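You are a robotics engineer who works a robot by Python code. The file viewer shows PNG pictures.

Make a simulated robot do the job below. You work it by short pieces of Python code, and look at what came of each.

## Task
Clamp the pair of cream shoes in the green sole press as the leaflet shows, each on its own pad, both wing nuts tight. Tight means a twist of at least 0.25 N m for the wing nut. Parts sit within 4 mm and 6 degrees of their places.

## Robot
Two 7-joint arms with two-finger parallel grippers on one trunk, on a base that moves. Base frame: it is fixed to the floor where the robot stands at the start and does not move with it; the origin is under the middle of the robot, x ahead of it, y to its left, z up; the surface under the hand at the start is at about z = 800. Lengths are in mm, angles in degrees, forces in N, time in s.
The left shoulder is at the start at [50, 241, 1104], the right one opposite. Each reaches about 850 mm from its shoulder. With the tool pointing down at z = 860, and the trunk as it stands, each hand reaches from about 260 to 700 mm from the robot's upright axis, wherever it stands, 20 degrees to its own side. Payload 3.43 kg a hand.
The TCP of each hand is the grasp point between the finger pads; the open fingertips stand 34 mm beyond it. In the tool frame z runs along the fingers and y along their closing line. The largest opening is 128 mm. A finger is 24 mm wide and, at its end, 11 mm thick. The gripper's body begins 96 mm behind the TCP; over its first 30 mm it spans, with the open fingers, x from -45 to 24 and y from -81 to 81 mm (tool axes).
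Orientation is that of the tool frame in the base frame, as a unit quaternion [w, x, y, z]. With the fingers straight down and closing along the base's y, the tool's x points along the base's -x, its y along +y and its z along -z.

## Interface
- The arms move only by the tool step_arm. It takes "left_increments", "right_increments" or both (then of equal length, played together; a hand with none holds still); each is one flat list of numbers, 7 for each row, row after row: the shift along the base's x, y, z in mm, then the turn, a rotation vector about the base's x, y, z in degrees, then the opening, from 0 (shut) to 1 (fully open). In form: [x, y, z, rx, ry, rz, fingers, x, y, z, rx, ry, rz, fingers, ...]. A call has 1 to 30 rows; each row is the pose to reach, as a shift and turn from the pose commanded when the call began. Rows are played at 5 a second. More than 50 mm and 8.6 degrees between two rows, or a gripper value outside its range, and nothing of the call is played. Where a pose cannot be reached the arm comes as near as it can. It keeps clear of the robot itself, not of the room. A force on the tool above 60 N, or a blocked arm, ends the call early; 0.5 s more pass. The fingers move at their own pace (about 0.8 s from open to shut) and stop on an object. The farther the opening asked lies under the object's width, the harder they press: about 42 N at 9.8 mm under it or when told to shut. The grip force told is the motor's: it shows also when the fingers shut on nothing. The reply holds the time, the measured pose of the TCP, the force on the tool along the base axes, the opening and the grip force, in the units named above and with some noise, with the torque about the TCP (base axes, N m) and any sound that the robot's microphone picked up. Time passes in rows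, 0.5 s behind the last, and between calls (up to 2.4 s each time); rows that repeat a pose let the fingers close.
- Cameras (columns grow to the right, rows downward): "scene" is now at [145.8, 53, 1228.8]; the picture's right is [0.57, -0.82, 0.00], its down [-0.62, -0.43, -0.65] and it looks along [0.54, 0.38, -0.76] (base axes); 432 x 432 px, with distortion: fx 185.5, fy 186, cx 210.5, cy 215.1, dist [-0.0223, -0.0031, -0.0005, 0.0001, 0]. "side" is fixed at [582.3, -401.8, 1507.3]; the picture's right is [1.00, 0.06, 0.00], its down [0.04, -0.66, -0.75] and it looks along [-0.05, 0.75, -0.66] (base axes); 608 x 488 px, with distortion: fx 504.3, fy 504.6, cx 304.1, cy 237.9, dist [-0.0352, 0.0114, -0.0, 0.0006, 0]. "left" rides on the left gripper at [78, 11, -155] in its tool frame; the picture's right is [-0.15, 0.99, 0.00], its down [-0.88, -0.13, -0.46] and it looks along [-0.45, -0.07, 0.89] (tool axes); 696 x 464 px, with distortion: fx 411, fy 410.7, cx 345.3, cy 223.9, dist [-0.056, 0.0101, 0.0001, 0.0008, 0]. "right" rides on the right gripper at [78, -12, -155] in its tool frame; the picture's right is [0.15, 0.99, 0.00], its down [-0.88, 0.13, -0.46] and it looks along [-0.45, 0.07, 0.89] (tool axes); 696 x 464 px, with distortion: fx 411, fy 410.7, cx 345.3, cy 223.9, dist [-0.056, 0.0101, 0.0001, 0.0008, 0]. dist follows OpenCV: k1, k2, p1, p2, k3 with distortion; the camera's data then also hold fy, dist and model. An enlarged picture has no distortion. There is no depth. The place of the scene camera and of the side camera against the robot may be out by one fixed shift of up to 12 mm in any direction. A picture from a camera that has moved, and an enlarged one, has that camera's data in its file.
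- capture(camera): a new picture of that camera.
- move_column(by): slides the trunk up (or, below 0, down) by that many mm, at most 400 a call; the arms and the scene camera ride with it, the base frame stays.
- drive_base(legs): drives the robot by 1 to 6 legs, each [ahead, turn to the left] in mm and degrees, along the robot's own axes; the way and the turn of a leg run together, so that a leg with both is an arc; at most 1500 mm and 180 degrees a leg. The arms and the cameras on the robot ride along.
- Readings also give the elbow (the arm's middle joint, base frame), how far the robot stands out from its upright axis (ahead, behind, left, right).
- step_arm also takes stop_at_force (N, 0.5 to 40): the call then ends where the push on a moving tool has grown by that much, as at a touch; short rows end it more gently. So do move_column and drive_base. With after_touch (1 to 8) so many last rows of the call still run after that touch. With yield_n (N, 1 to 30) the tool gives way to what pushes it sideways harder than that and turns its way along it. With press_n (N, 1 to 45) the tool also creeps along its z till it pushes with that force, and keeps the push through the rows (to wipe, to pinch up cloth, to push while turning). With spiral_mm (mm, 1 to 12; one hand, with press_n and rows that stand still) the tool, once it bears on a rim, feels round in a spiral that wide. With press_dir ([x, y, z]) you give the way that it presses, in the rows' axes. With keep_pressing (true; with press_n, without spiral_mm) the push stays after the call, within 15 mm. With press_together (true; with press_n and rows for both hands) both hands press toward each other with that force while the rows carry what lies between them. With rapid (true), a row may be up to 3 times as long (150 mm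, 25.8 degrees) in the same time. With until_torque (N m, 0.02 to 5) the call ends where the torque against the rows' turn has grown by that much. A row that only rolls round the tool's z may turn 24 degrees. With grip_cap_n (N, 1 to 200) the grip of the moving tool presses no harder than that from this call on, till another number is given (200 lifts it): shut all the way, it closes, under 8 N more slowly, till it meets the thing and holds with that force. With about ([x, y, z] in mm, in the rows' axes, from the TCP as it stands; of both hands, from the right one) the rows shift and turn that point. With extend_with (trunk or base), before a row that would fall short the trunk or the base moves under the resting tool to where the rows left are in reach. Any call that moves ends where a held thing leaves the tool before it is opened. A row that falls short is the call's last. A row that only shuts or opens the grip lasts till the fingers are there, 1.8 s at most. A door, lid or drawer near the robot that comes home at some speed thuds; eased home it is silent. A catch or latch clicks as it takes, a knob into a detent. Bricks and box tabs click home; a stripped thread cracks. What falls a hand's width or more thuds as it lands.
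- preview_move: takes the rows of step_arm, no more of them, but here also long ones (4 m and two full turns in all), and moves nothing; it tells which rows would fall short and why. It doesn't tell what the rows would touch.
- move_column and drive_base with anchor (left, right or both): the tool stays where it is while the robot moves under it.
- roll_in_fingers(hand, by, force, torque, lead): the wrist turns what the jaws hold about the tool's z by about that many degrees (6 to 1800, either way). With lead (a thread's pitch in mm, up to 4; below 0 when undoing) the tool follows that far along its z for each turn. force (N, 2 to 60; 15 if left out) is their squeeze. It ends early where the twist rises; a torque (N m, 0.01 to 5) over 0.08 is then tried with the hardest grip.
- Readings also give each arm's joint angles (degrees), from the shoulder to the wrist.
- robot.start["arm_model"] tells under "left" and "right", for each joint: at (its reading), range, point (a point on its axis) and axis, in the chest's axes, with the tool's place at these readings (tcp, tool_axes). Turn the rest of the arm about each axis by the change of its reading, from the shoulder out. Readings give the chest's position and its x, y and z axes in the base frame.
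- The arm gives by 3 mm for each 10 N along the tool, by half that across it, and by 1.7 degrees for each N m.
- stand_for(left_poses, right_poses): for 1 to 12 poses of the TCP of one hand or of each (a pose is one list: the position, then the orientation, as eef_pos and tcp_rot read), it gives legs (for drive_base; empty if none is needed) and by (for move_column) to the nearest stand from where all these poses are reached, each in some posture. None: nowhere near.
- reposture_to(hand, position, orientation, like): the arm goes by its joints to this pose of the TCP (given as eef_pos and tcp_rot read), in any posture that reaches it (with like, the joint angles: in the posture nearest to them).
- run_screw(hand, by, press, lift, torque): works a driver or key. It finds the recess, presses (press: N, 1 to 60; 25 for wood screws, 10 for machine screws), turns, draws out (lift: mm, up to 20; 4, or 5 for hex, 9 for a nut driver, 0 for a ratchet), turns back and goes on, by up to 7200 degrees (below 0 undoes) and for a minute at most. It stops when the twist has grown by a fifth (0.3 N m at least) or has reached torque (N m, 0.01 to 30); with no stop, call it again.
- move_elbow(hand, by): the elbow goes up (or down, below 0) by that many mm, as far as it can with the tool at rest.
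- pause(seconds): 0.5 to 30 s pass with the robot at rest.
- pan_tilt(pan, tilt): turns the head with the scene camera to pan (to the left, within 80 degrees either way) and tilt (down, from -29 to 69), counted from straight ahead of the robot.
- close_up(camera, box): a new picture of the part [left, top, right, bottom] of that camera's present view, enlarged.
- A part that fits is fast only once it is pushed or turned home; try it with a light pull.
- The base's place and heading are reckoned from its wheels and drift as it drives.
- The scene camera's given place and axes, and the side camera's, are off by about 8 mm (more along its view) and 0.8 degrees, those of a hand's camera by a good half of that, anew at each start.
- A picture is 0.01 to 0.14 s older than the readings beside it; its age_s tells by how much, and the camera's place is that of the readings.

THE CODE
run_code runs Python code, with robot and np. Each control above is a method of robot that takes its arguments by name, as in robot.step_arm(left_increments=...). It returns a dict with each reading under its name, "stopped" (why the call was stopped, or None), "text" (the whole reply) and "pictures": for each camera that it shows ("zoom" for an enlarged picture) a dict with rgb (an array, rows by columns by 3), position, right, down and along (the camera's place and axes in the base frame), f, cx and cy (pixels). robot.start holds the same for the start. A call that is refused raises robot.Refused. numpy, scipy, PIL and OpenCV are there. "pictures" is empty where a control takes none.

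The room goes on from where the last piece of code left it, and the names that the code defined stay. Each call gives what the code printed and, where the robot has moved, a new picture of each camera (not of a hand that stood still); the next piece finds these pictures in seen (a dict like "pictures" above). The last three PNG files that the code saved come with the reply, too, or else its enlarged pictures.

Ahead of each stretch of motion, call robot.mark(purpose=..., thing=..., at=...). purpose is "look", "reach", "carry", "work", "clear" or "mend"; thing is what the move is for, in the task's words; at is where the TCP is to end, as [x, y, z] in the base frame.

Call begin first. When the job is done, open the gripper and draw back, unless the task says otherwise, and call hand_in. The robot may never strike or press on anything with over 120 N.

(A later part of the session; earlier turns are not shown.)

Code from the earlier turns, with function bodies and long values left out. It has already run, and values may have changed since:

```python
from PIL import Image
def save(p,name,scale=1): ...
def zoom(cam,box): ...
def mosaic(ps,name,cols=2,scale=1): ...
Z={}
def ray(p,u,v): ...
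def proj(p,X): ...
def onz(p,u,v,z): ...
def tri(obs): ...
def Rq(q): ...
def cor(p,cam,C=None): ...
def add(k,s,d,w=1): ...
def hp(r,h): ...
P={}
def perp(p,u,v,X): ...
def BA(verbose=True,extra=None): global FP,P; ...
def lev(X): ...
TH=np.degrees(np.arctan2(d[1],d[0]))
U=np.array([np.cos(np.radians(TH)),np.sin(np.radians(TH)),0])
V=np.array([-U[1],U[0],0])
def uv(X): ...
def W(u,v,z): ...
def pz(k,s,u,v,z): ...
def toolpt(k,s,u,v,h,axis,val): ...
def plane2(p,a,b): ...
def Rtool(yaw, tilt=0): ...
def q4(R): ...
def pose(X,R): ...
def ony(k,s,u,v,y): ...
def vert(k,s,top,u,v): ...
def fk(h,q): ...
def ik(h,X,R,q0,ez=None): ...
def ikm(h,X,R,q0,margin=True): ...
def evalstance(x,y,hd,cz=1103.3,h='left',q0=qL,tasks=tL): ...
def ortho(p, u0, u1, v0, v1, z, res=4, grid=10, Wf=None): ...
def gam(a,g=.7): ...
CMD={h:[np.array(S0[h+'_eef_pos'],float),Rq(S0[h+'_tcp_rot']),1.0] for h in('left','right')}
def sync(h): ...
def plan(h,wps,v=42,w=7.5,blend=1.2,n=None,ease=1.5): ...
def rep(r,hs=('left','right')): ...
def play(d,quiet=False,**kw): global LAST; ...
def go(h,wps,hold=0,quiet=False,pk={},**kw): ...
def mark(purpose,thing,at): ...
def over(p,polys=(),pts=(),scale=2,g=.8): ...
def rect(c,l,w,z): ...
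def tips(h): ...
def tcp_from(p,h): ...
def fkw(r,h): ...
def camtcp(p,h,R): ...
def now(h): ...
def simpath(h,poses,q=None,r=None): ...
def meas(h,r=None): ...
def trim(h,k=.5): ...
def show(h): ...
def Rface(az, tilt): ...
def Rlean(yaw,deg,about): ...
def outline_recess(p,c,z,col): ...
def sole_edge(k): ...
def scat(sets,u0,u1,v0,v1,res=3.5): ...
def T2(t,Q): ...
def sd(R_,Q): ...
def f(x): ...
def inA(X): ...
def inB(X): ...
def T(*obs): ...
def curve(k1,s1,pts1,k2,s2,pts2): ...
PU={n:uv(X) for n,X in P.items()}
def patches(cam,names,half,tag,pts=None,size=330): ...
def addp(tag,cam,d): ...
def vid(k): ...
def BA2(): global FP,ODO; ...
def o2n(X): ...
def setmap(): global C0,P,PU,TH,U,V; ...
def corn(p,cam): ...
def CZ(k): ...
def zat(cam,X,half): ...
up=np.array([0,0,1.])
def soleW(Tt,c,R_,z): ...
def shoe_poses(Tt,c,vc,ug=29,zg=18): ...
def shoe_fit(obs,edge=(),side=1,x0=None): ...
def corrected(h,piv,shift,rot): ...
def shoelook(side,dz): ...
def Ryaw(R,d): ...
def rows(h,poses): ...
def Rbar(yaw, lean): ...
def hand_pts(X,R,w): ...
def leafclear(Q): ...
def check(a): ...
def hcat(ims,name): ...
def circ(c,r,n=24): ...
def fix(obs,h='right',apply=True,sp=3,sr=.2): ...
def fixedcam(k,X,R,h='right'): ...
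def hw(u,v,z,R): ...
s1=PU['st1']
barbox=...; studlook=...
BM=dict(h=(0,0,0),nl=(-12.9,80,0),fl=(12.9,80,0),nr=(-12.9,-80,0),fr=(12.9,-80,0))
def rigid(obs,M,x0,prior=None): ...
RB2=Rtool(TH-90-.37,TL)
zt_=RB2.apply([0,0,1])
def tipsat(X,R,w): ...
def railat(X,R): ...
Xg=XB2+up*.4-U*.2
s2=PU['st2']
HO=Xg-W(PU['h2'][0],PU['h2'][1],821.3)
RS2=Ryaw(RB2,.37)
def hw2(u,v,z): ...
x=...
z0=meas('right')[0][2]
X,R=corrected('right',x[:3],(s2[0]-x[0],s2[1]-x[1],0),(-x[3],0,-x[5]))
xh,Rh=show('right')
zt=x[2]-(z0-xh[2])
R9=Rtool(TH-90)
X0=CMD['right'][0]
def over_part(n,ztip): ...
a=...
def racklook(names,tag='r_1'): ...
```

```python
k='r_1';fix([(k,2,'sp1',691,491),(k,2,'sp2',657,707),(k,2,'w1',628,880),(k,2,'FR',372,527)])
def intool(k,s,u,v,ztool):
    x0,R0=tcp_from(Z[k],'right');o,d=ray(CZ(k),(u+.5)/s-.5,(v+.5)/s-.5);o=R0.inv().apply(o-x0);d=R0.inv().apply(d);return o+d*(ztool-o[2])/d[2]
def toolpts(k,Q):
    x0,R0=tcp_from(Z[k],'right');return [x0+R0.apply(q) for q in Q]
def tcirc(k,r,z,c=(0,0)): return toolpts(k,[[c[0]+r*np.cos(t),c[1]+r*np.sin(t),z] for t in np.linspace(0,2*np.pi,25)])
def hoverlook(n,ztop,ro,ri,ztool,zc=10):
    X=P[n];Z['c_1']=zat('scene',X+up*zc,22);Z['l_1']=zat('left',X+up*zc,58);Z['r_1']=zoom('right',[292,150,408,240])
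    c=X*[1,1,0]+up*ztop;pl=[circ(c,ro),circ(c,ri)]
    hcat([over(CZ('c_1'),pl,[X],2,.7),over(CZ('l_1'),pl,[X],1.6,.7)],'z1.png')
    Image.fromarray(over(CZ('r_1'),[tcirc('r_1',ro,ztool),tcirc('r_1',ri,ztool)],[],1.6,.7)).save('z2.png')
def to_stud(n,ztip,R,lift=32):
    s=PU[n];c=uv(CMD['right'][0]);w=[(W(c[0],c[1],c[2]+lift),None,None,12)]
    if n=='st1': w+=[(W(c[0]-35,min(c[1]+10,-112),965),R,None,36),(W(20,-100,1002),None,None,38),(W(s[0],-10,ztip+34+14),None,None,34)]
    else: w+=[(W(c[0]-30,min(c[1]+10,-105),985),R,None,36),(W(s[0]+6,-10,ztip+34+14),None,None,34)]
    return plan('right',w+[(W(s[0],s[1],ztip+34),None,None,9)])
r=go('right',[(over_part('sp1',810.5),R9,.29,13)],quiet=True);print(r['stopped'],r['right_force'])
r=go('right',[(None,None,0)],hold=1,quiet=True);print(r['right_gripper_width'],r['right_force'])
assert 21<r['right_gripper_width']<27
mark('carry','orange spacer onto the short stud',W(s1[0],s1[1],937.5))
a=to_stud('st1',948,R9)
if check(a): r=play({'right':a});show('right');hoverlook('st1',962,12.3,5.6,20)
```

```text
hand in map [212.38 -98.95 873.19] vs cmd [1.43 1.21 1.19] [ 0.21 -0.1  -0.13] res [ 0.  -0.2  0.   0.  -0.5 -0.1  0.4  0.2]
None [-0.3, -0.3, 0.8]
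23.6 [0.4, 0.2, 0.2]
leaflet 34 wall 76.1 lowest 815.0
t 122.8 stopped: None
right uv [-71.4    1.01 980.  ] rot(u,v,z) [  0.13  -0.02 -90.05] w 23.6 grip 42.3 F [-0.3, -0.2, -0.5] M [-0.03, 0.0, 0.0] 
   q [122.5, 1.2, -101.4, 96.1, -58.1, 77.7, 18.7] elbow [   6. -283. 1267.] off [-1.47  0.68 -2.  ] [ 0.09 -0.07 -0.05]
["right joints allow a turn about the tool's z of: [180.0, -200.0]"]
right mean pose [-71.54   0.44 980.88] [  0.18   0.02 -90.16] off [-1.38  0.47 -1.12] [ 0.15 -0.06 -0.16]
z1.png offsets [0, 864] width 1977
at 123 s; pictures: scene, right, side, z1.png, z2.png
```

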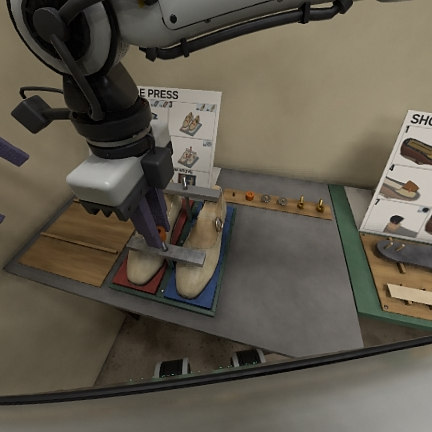

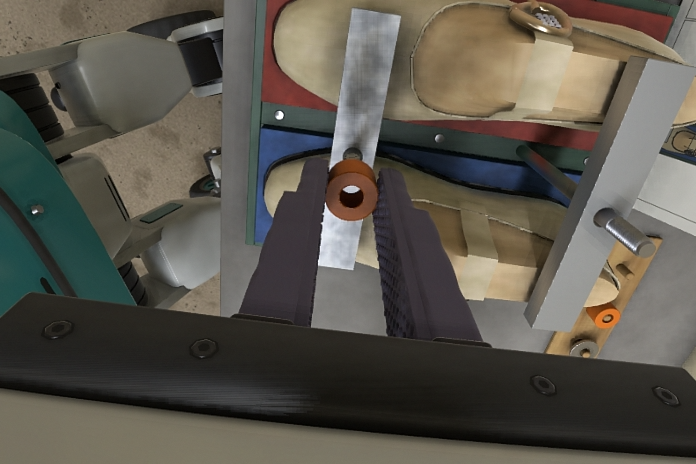

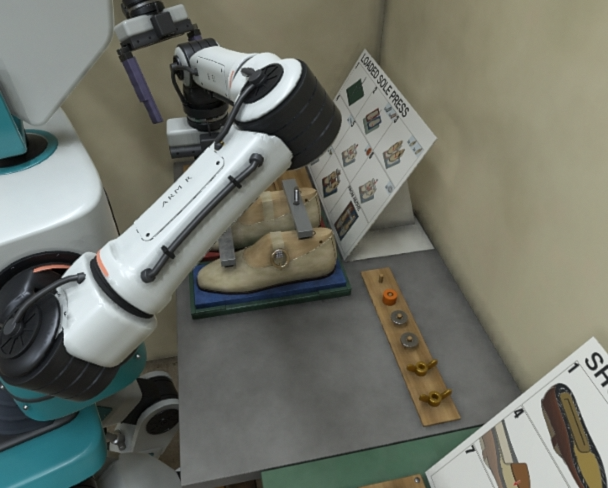

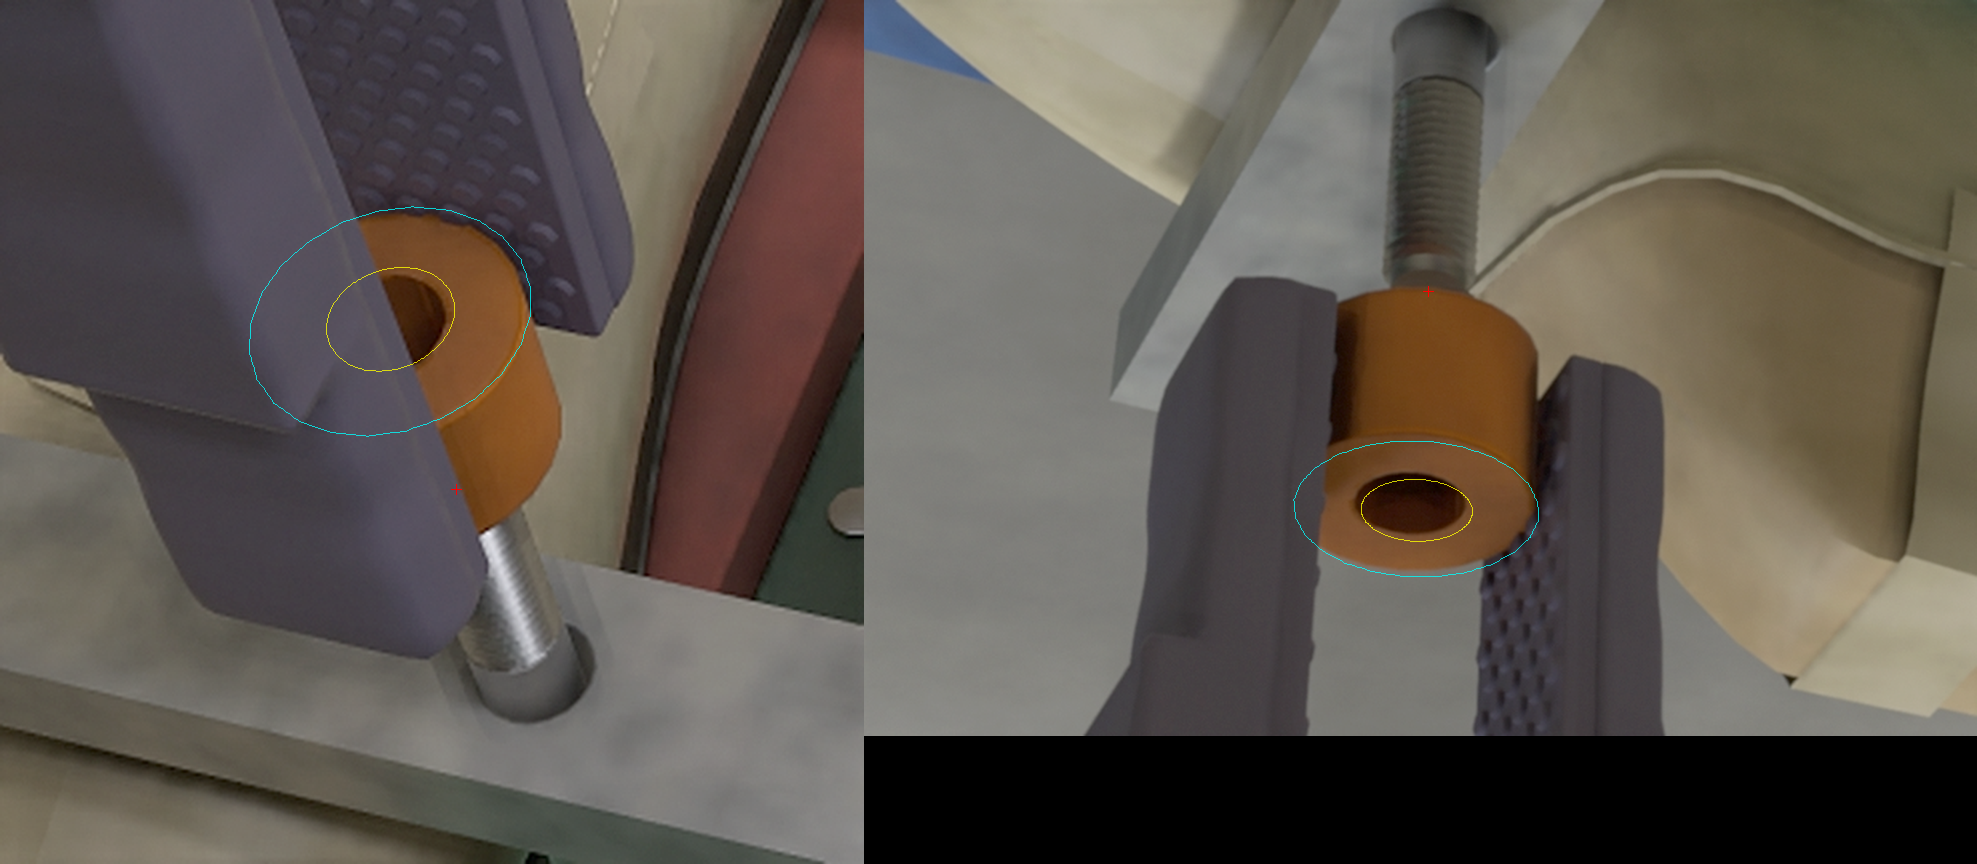

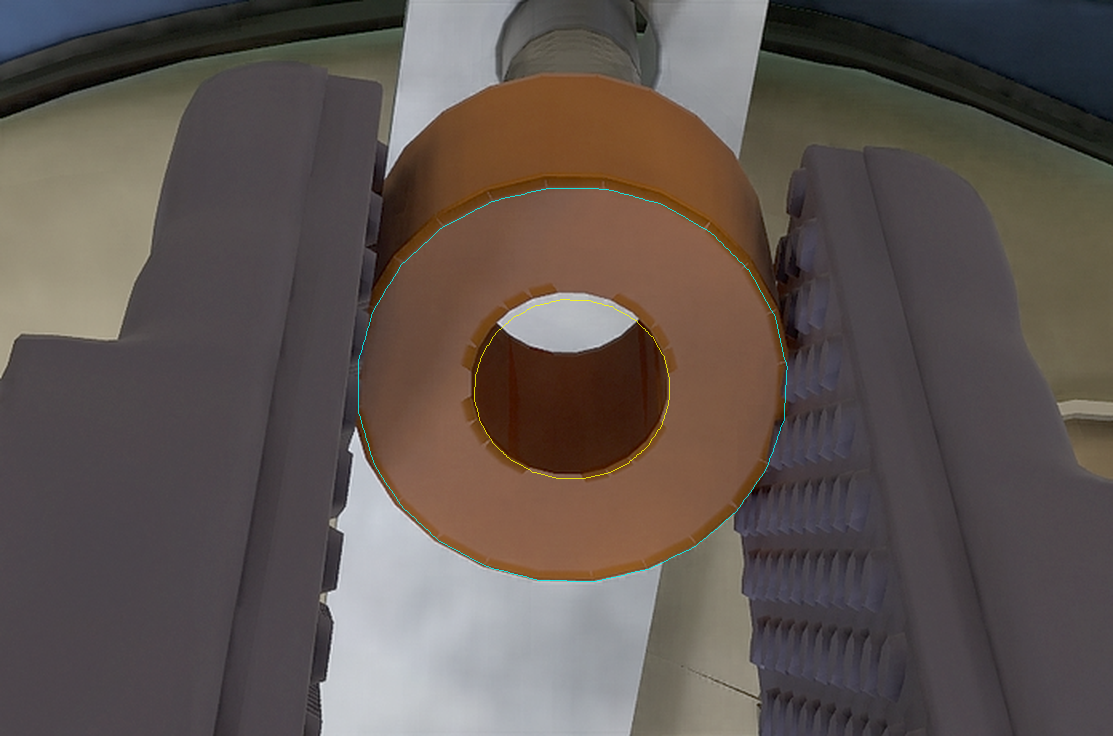

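```python
def centre(c,l):
    X,e=T(('c_1',2,*c),('l_1',1.6,l[0]-864,l[1]));print('part at',uv(X),e);return uv(X)
def slide(n,x,dz,v1=2.2,v2=4,F=4):
    s=PU[n];assert np.hypot(*(x[:2]-s[:2]))<3.5
    z0=meas('right')[0][2];X=CMD['right'][0]+U*(s[0]-x[0])+V*(s[1]-x[1])
    r=go('right',[(X-up*3,None,None,2.2),(X-up*15,None,None,v1+.6),(X-up*dz,None,None,v2)],stop_at_force=F)
    zt=x[2]-(z0-meas('right')[0][2]);print('top now',zt);return zt
x=centre((381,326),(1411,503))
zt=slide('st1',x,x[2]-917.5+5)
hoverlook('st1',zt,12.3,5.6,20,-18)
```

```text
part at [-70.99   0.6  961.73] [0.1, 0.1]
t 126.5 stopped: stopped in row 16 (right hand): the force on the tool changed by as much as was asked; the commanded pose now lies on the row's line, as far along as the tool got
right uv [-71.27  -1.93 935.7 ] rot(u,v,z) [  0.24  -0.16 -90.05] w 23.6 grip 42.0 F [-0.4, -0.2, 0.8] M [0.0, 0.0, -0.01] 
   q [119.5, 0.2, -105.7, 98.6, -61.8, 72.2, 20.4] elbow [  15. -279. 1253.] off [-0.19 -0.32 -0.39] [-0.05 -0.07  0.13]
["right joints allow a turn about the tool's z of: [180.0, -200.0]", "stopped in row 16 (right hand): the force on the tool changed by as much as was asked; the commanded pose now lies on the row's line, as far along as the tool got"]
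top now 916.9276574947544
z1.png offsets [0, 864] width 1977
at 126 s; pictures: scene, right, side, z1.png, z2.png
```

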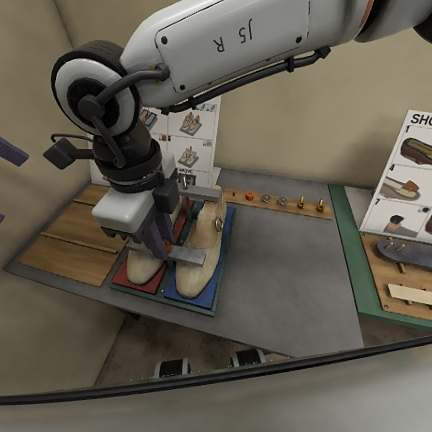

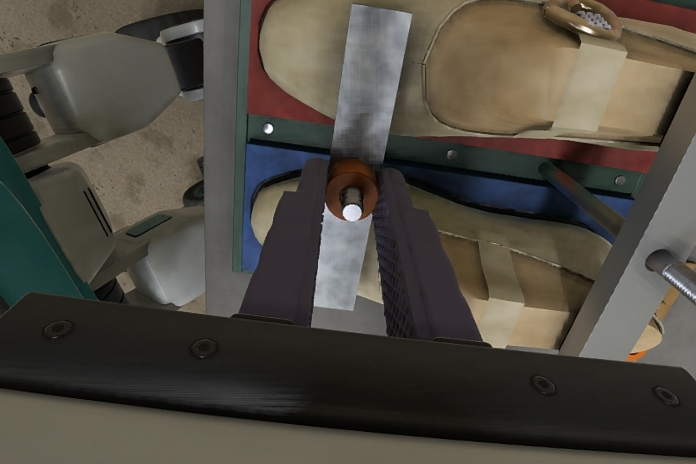

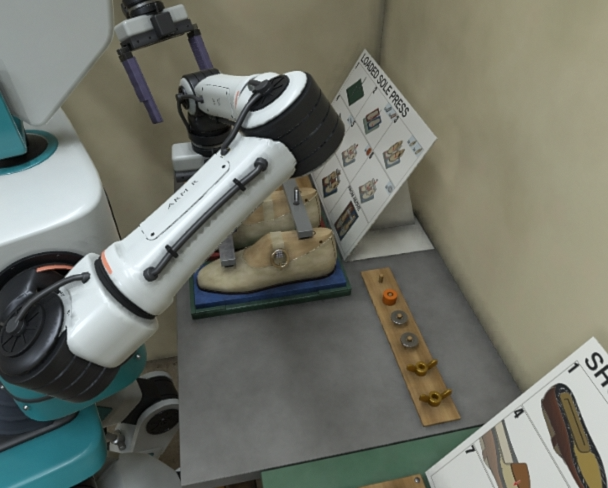

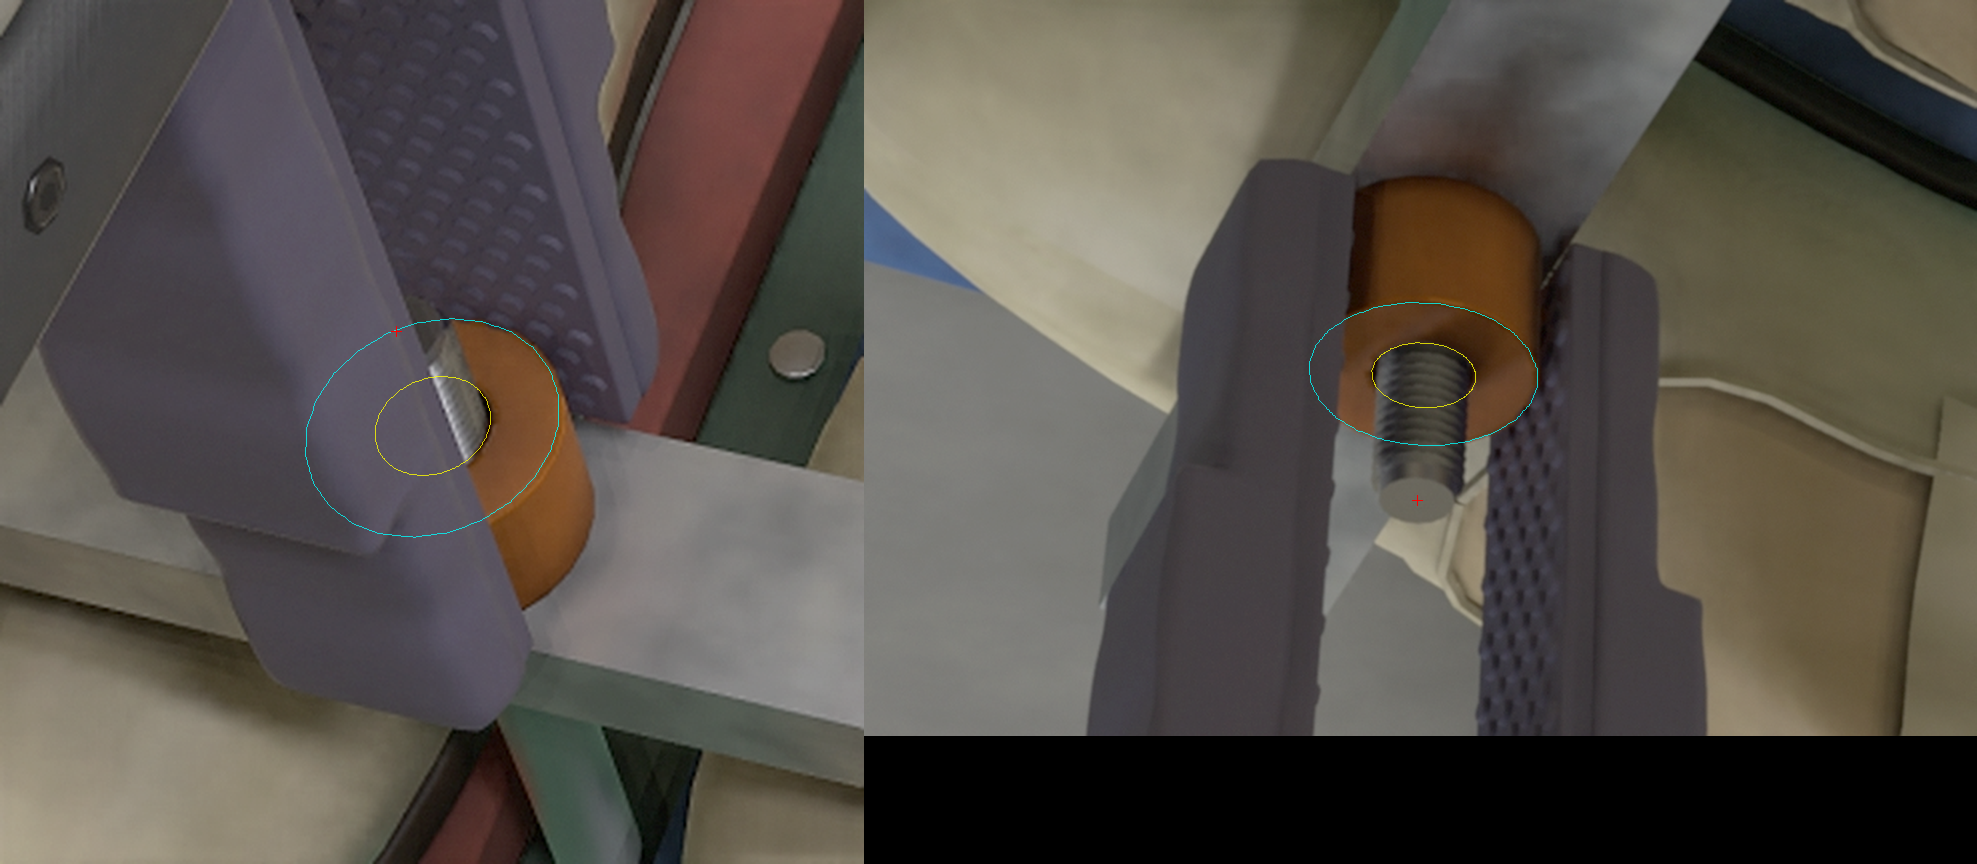

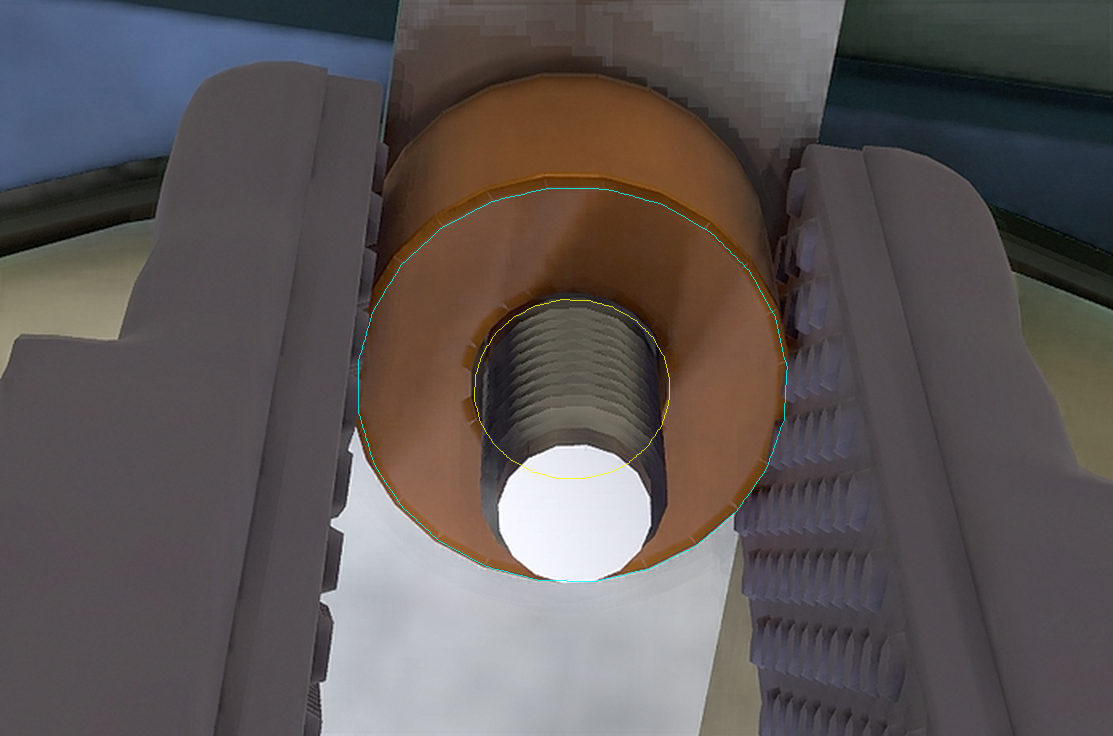

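```python
def from_stud(n,part,ztip,R,g,g0):
    c=uv(CMD['right'][0]);t=uv(over_part(part,ztip))
    if n=='st1': w=[(W(c[0],c[1],985),None,g0,25),(W(15,-105,1000),None,g,38),(W(t[0]-35,t[1],975),R,None,40)]
    else: w=[(W(c[0],c[1],1022),None,g0,25),(W(t[0]-60,t[1]+25,1000),R,g,40)]
    return plan('right',w+[(W(t[0],t[1],t[2]+45),R,None,36),(W(*t),None,None,24)])
CMD['right'][0]=W(s1[0],s1[1]-.3,937.2)
mark('clear','orange spacer',CMD['right'][0]+up*48)
r=go('right',[(None,None,.29)],quiet=True)
mark('reach','orange spacer',over_part('sp2',810.5))
a=from_stud('st1','sp2',836,R9,.31,.29)
if check(a): r=play({'right':a},quiet=True);print(r['stopped']);racklook(['sp1','sp2','w1','w2'])
```

```text
leaflet 46 wall 76.0 lowest 836.0
None
at 131 s; pictures: scene, right, side, z1.png
```

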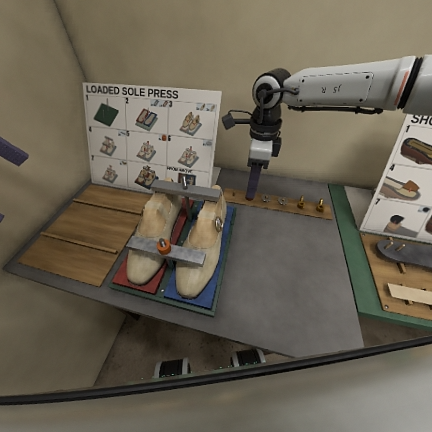

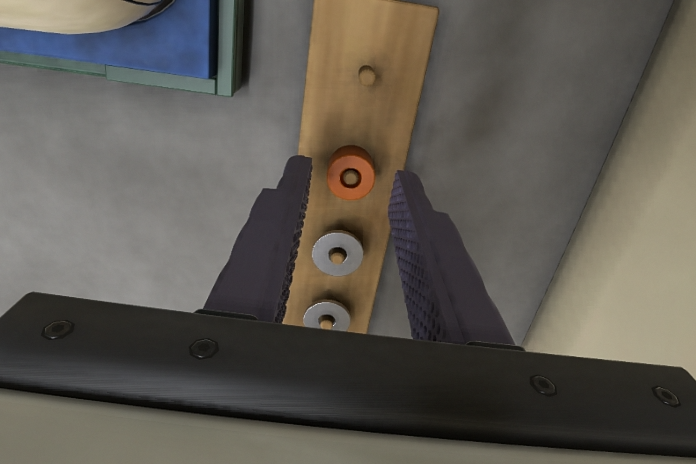

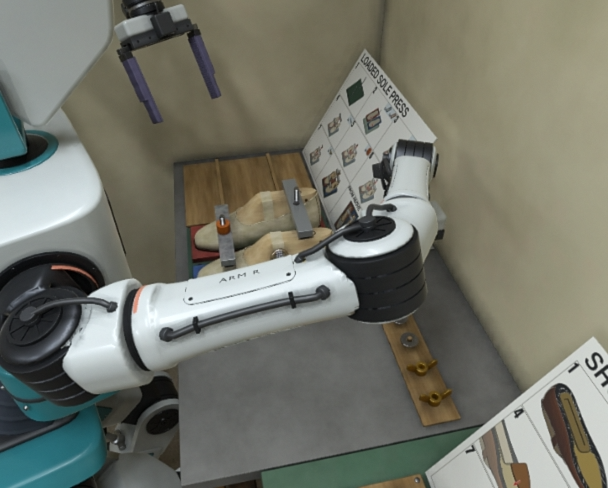

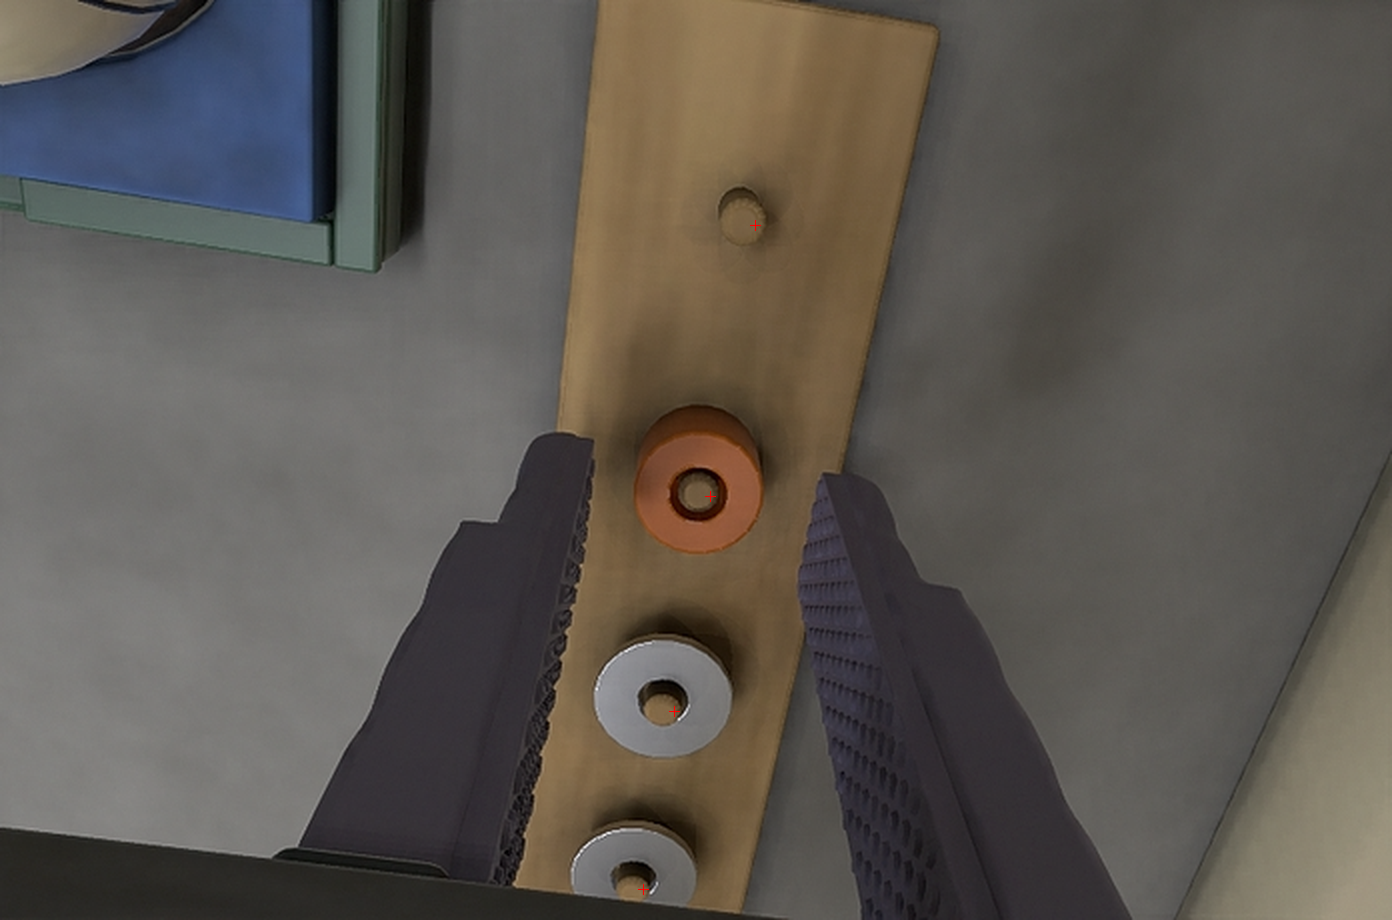

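```python
k='r_1';Xf,Rf=fix([(k,2,'sp1',743,222),(k,2,'sp2',698,492),(k,2,'w1',662,710),(k,2,'w2',632,888),(k,2,'FR',379,271)])
Z['r_wash']=zoom('right',[280,215,396,295]);QW=fixedcam('r_wash',Xf,Rf)
r=go('right',[(over_part('sp2',810.5),R9,.29,13)],quiet=True);print(r['stopped'],r['right_force'])
r=go('right',[(None,None,0)],hold=1,quiet=True);print(r['right_gripper_width'],r['right_force'])
assert 21<r['right_gripper_width']<27
mark('carry','orange spacer onto the tall stud',W(s2[0],s2[1],979))
a=to_stud('st2',989,R9)
if check(a): r=play({'right':a},quiet=True);print(r['stopped']);hoverlook('st2',1003,12.3,5.6,20)
```

```text
hand in map [ 211.7  -150.77  868.23] vs cmd [ 0.67 -0.2  -1.77] [-0.13  0.29  0.09] res [-0.  -0.1 -0.  -0.4 -0.3  0.3 -0.1  0.   0.6  0.1]
None [0.5, 1.2, -0.7]
23.5 [1.2, 0.4, 0.0]
leaflet 36 wall 76.0 lowest 814.8
None
z1.png offsets [0, 864] width 1977
at 138 s; pictures: scene, right, side, z1.png, z2.png
```

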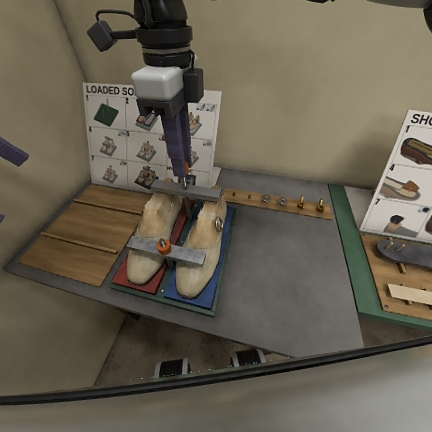

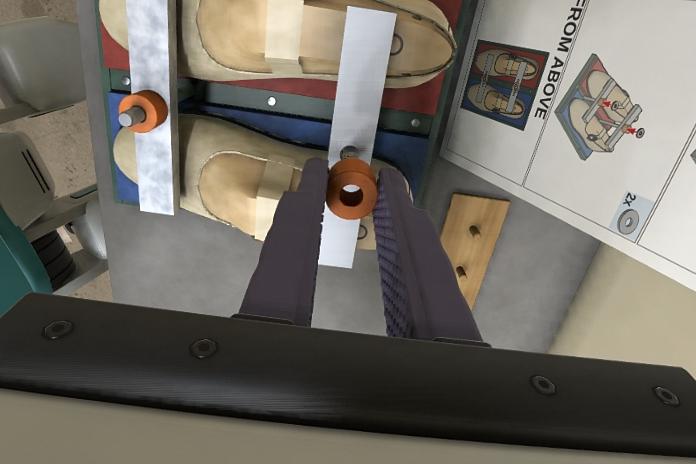

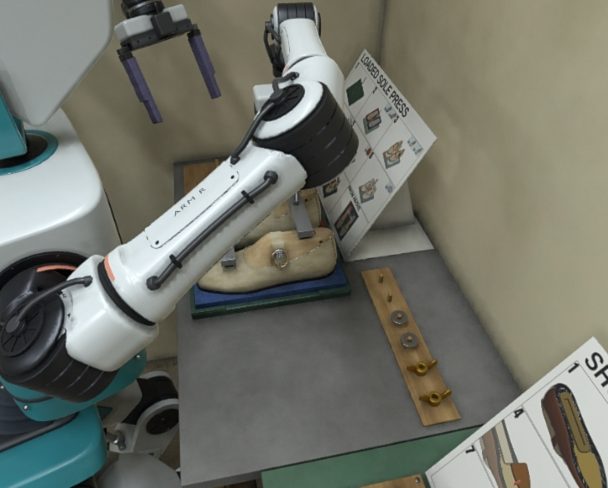

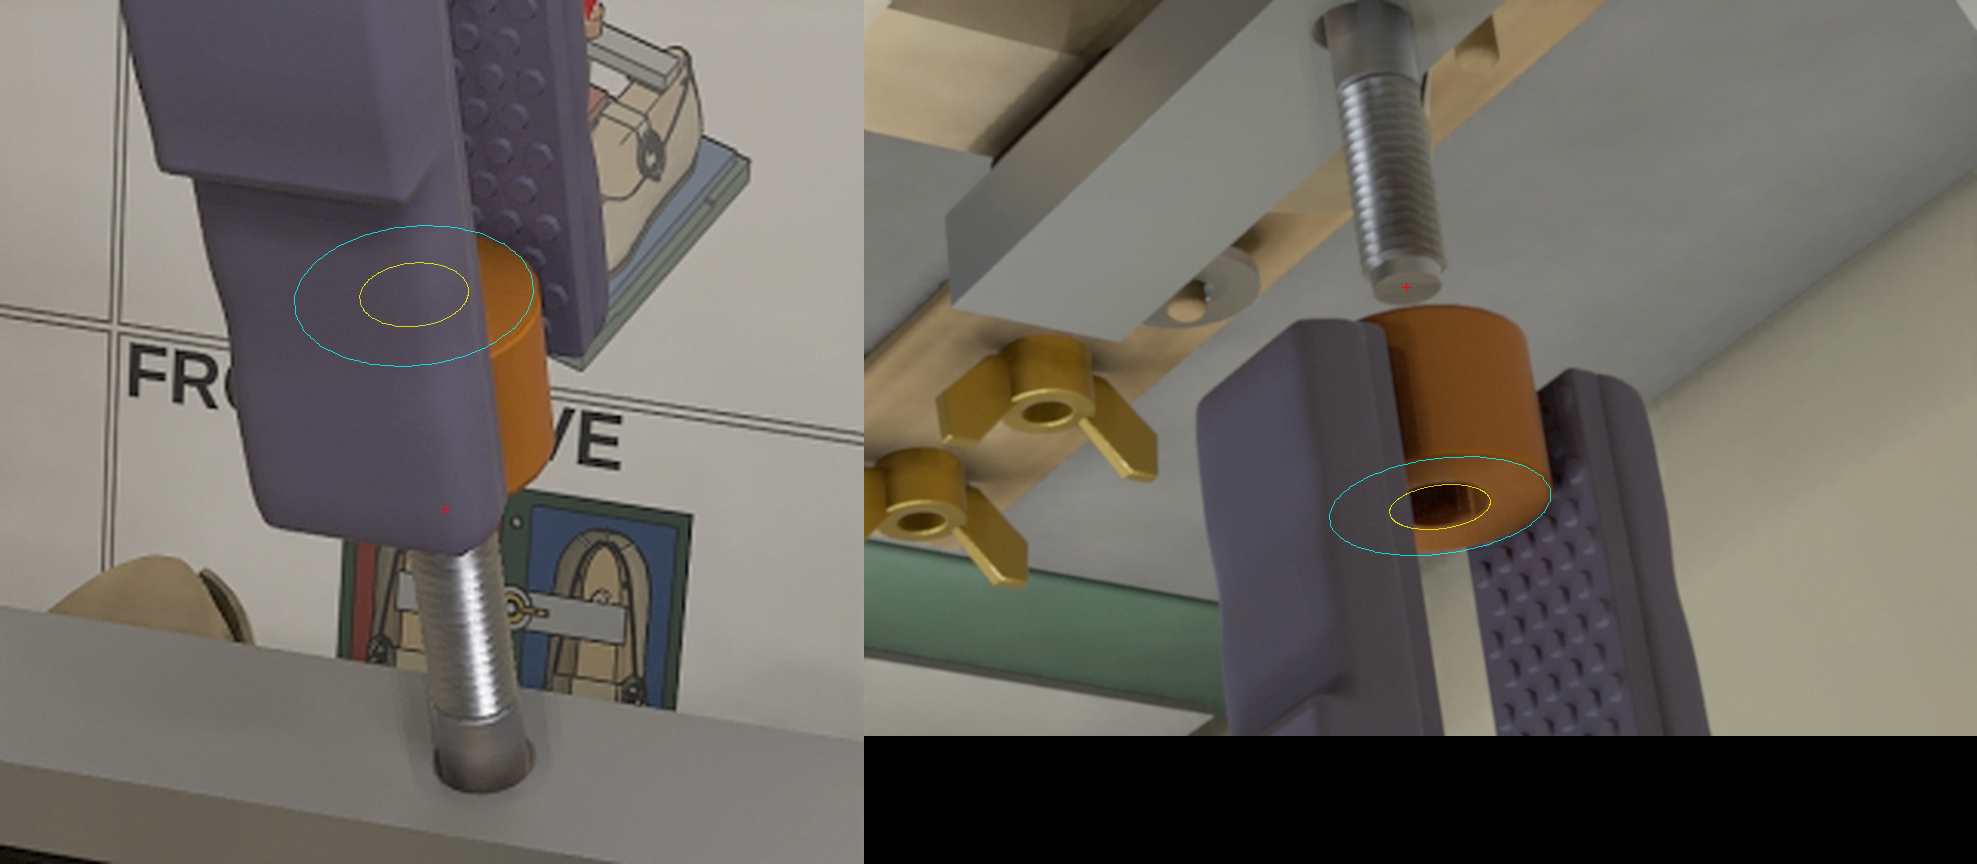

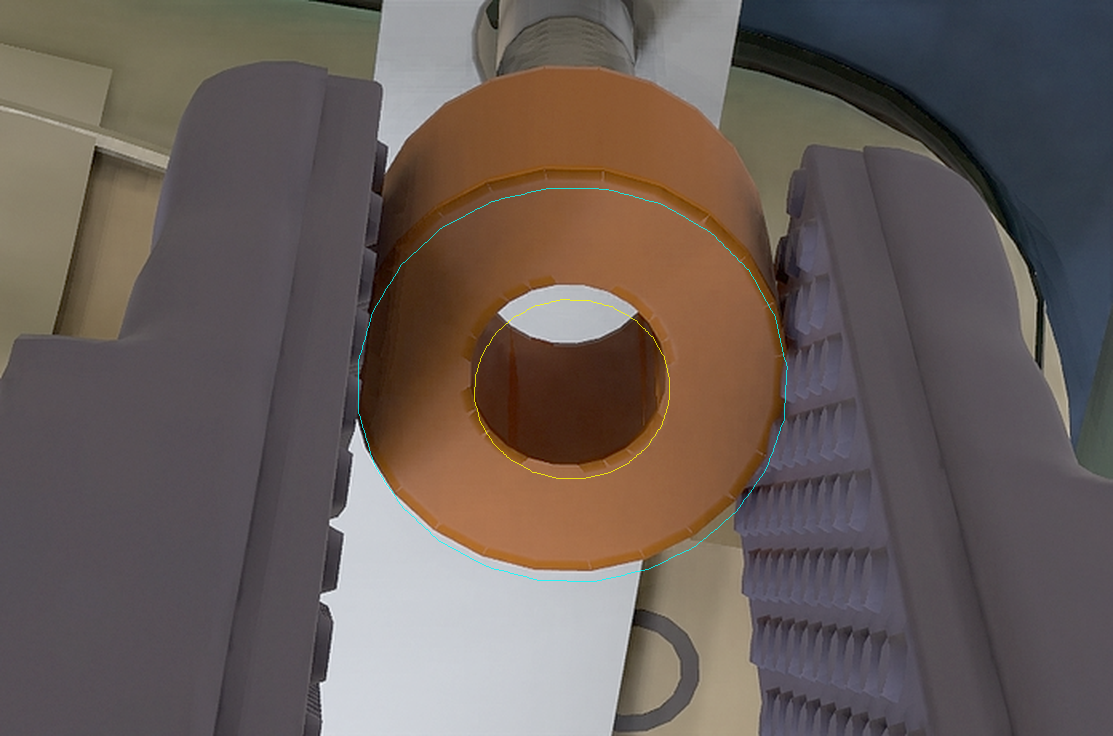

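```python
x=centre((421,298),(1439,504)); print(x)
print(CMD['right'][0],uv(CMD['right'][0]),CMD['right'][2])
```

```text
part at [  68.67   -0.58 1002.35] [0.0, 0.0]
[  68.67   -0.58 1002.35]
[ 521.62  337.69 1023.  ] [  68.3    -0.06 1023.  ] 0
at 138 s; pictures: none, as the robot has not moved
```

```python
zt=slide('st2',x,x[2]-959+5)
hoverlook('st2',zt,12.3,5.6,20,-18)
```

```text
t 139.8 stopped: stopped in row 7 (right hand): the force on the tool changed by as much as was asked; the commanded pose now lies on the row's line, as far along as the tool got
right uv [  67.59    0.05 1012.9 ] rot(u,v,z) [ -0.34   0.3  -89.89] w 23.5 grip 41.5 F [1.3, -1.2, 0.8] M [0.01, 0.02, 0.01] 
   q [118.2, 4.3, -104.1, 72.5, -59.4, 88.2, -5.3] elbow [  26. -296. 1249.] off [ 0.25  0.24 -0.25] [-0.08  0.05  0.12]
["right joints allow a turn about the tool's z of: [200.0, -170.0]", "stopped in row 7 (right hand): the force on the tool changed by as much as was asked; the commanded pose now lies on the row's line, as far along as the tool got"]
top now 992.0746512697792
z1.png offsets [0, 864] width 1977
at 140 s; pictures: scene, right, side, z1.png, z2.png
```

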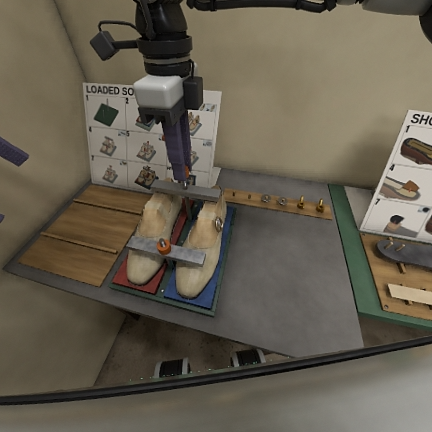

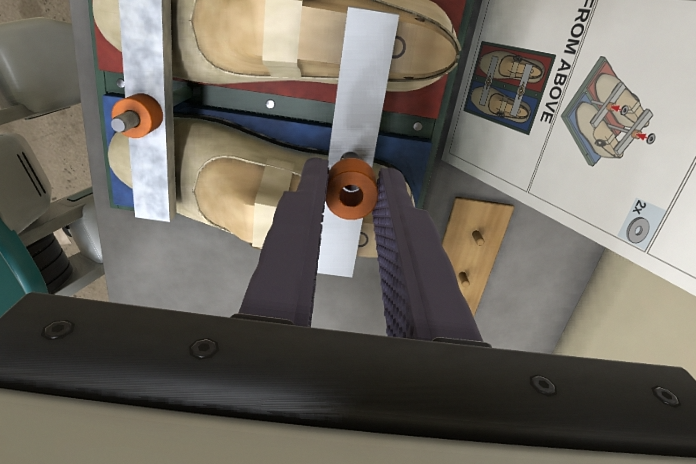

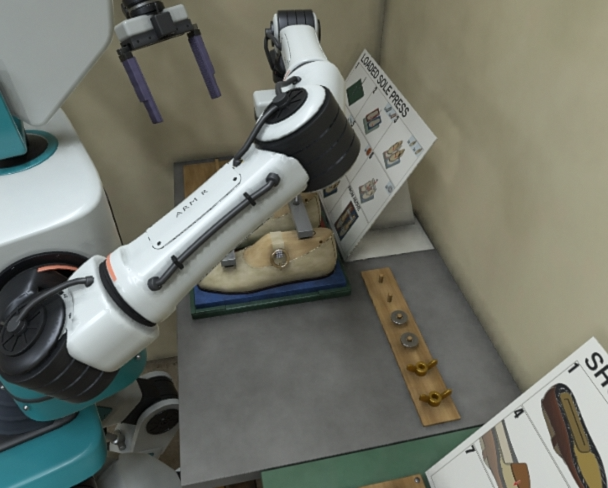

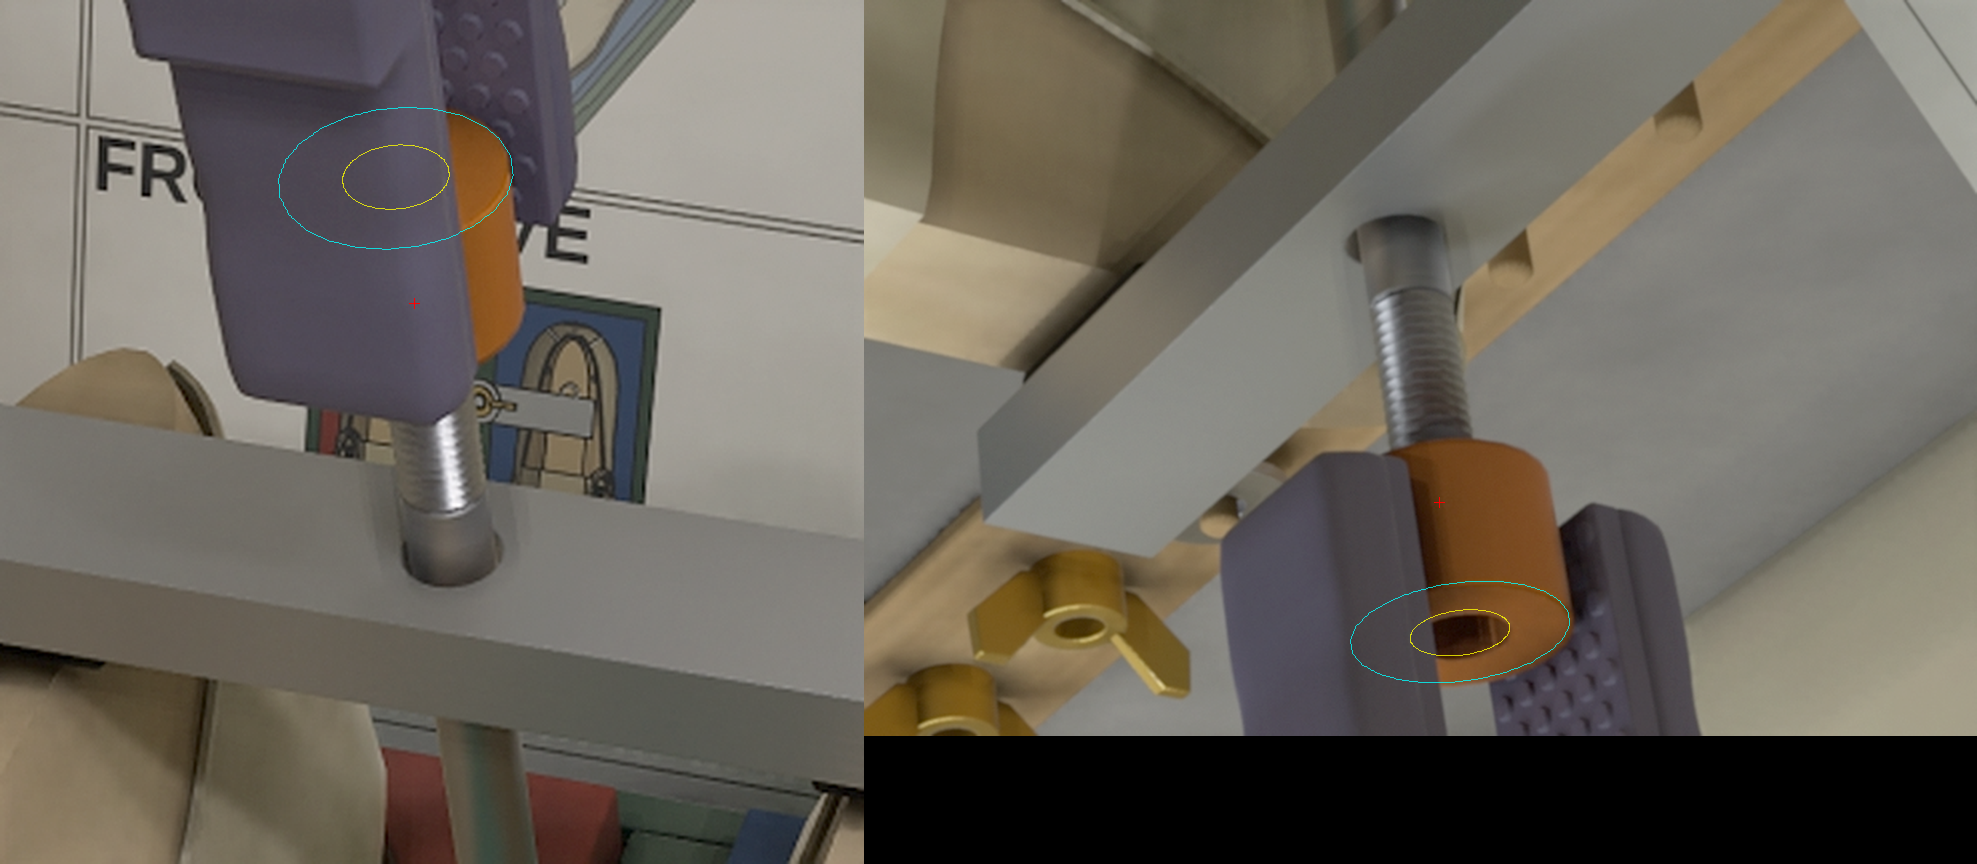

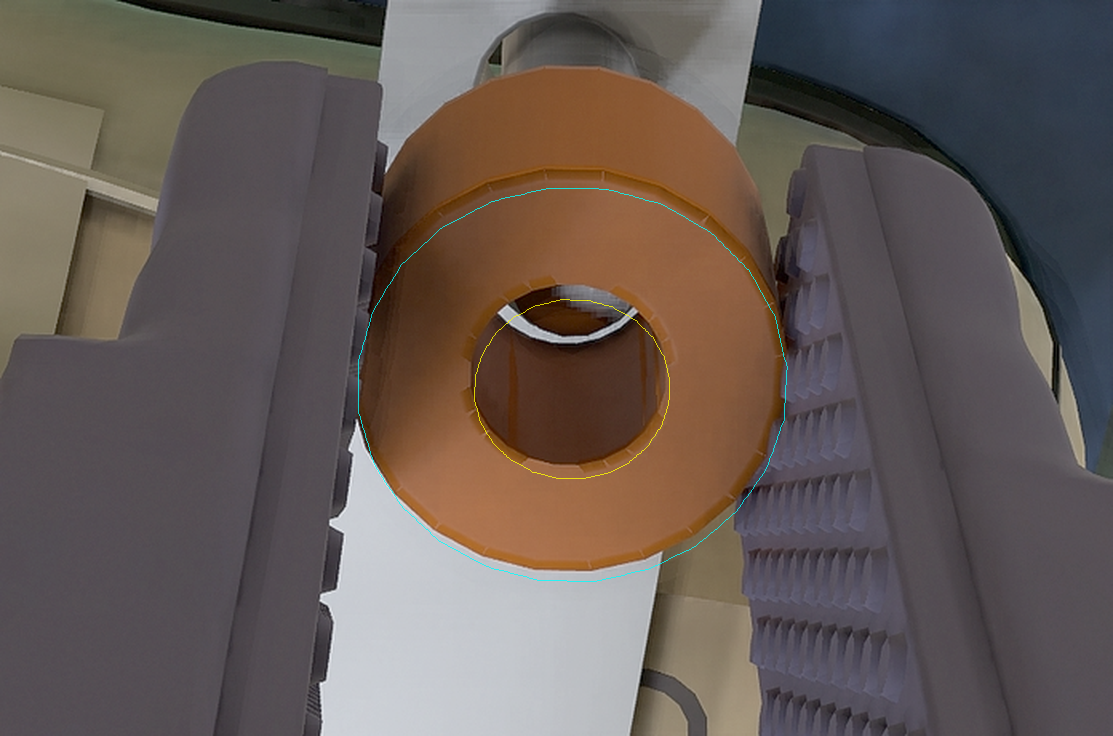

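```python
z0=meas('right')[0][2];X=CMD['right'][0]+V*.9+U*.2
print(uv(CMD['right'][0]))
r=go('right',[(X,None,None,1.5),(X-up*6,None,None,2.2),(X-up*(zt-959+4),None,None,4)],stop_at_force=5)
zt=zt-(z0-meas('right')[0][2]);print(zt)
hoverlook('st2',zt,12.3,5.6,20,-18)
```

```text
[  67.29   -0.12 1013.15]
t 141.6 stopped: stopped in row 6 (right hand): the force on the tool changed by as much as was asked; the commanded pose now lies on the row's line, as far along as the tool got
right uv [  67.15   -1.18 1005.7 ] rot(u,v,z) [ -0.25   0.03 -89.89] w 23.5 grip 42.0 F [0.5, -0.8, -1.2] M [-0.01, -0.02, 0.01] 
   q [117.7, 4.1, -104.4, 72.8, -59.9, 87.7, -5.1] elbow [  23. -298. 1245.] off [ 0.21 -0.78 -0.38] [-0.08 -0.    0.12]
["right joints allow a turn about the tool's z of: [200.0, -170.0]", "stopped in row 6 (right hand): the force on the tool changed by as much as was asked; the commanded pose now lies on the row's line, as far along as the tool got"]
984.9990179807227
z1.png offsets [0, 864] width 1977
at 142 s; pictures: scene, right, side, z1.png, z2.png
```

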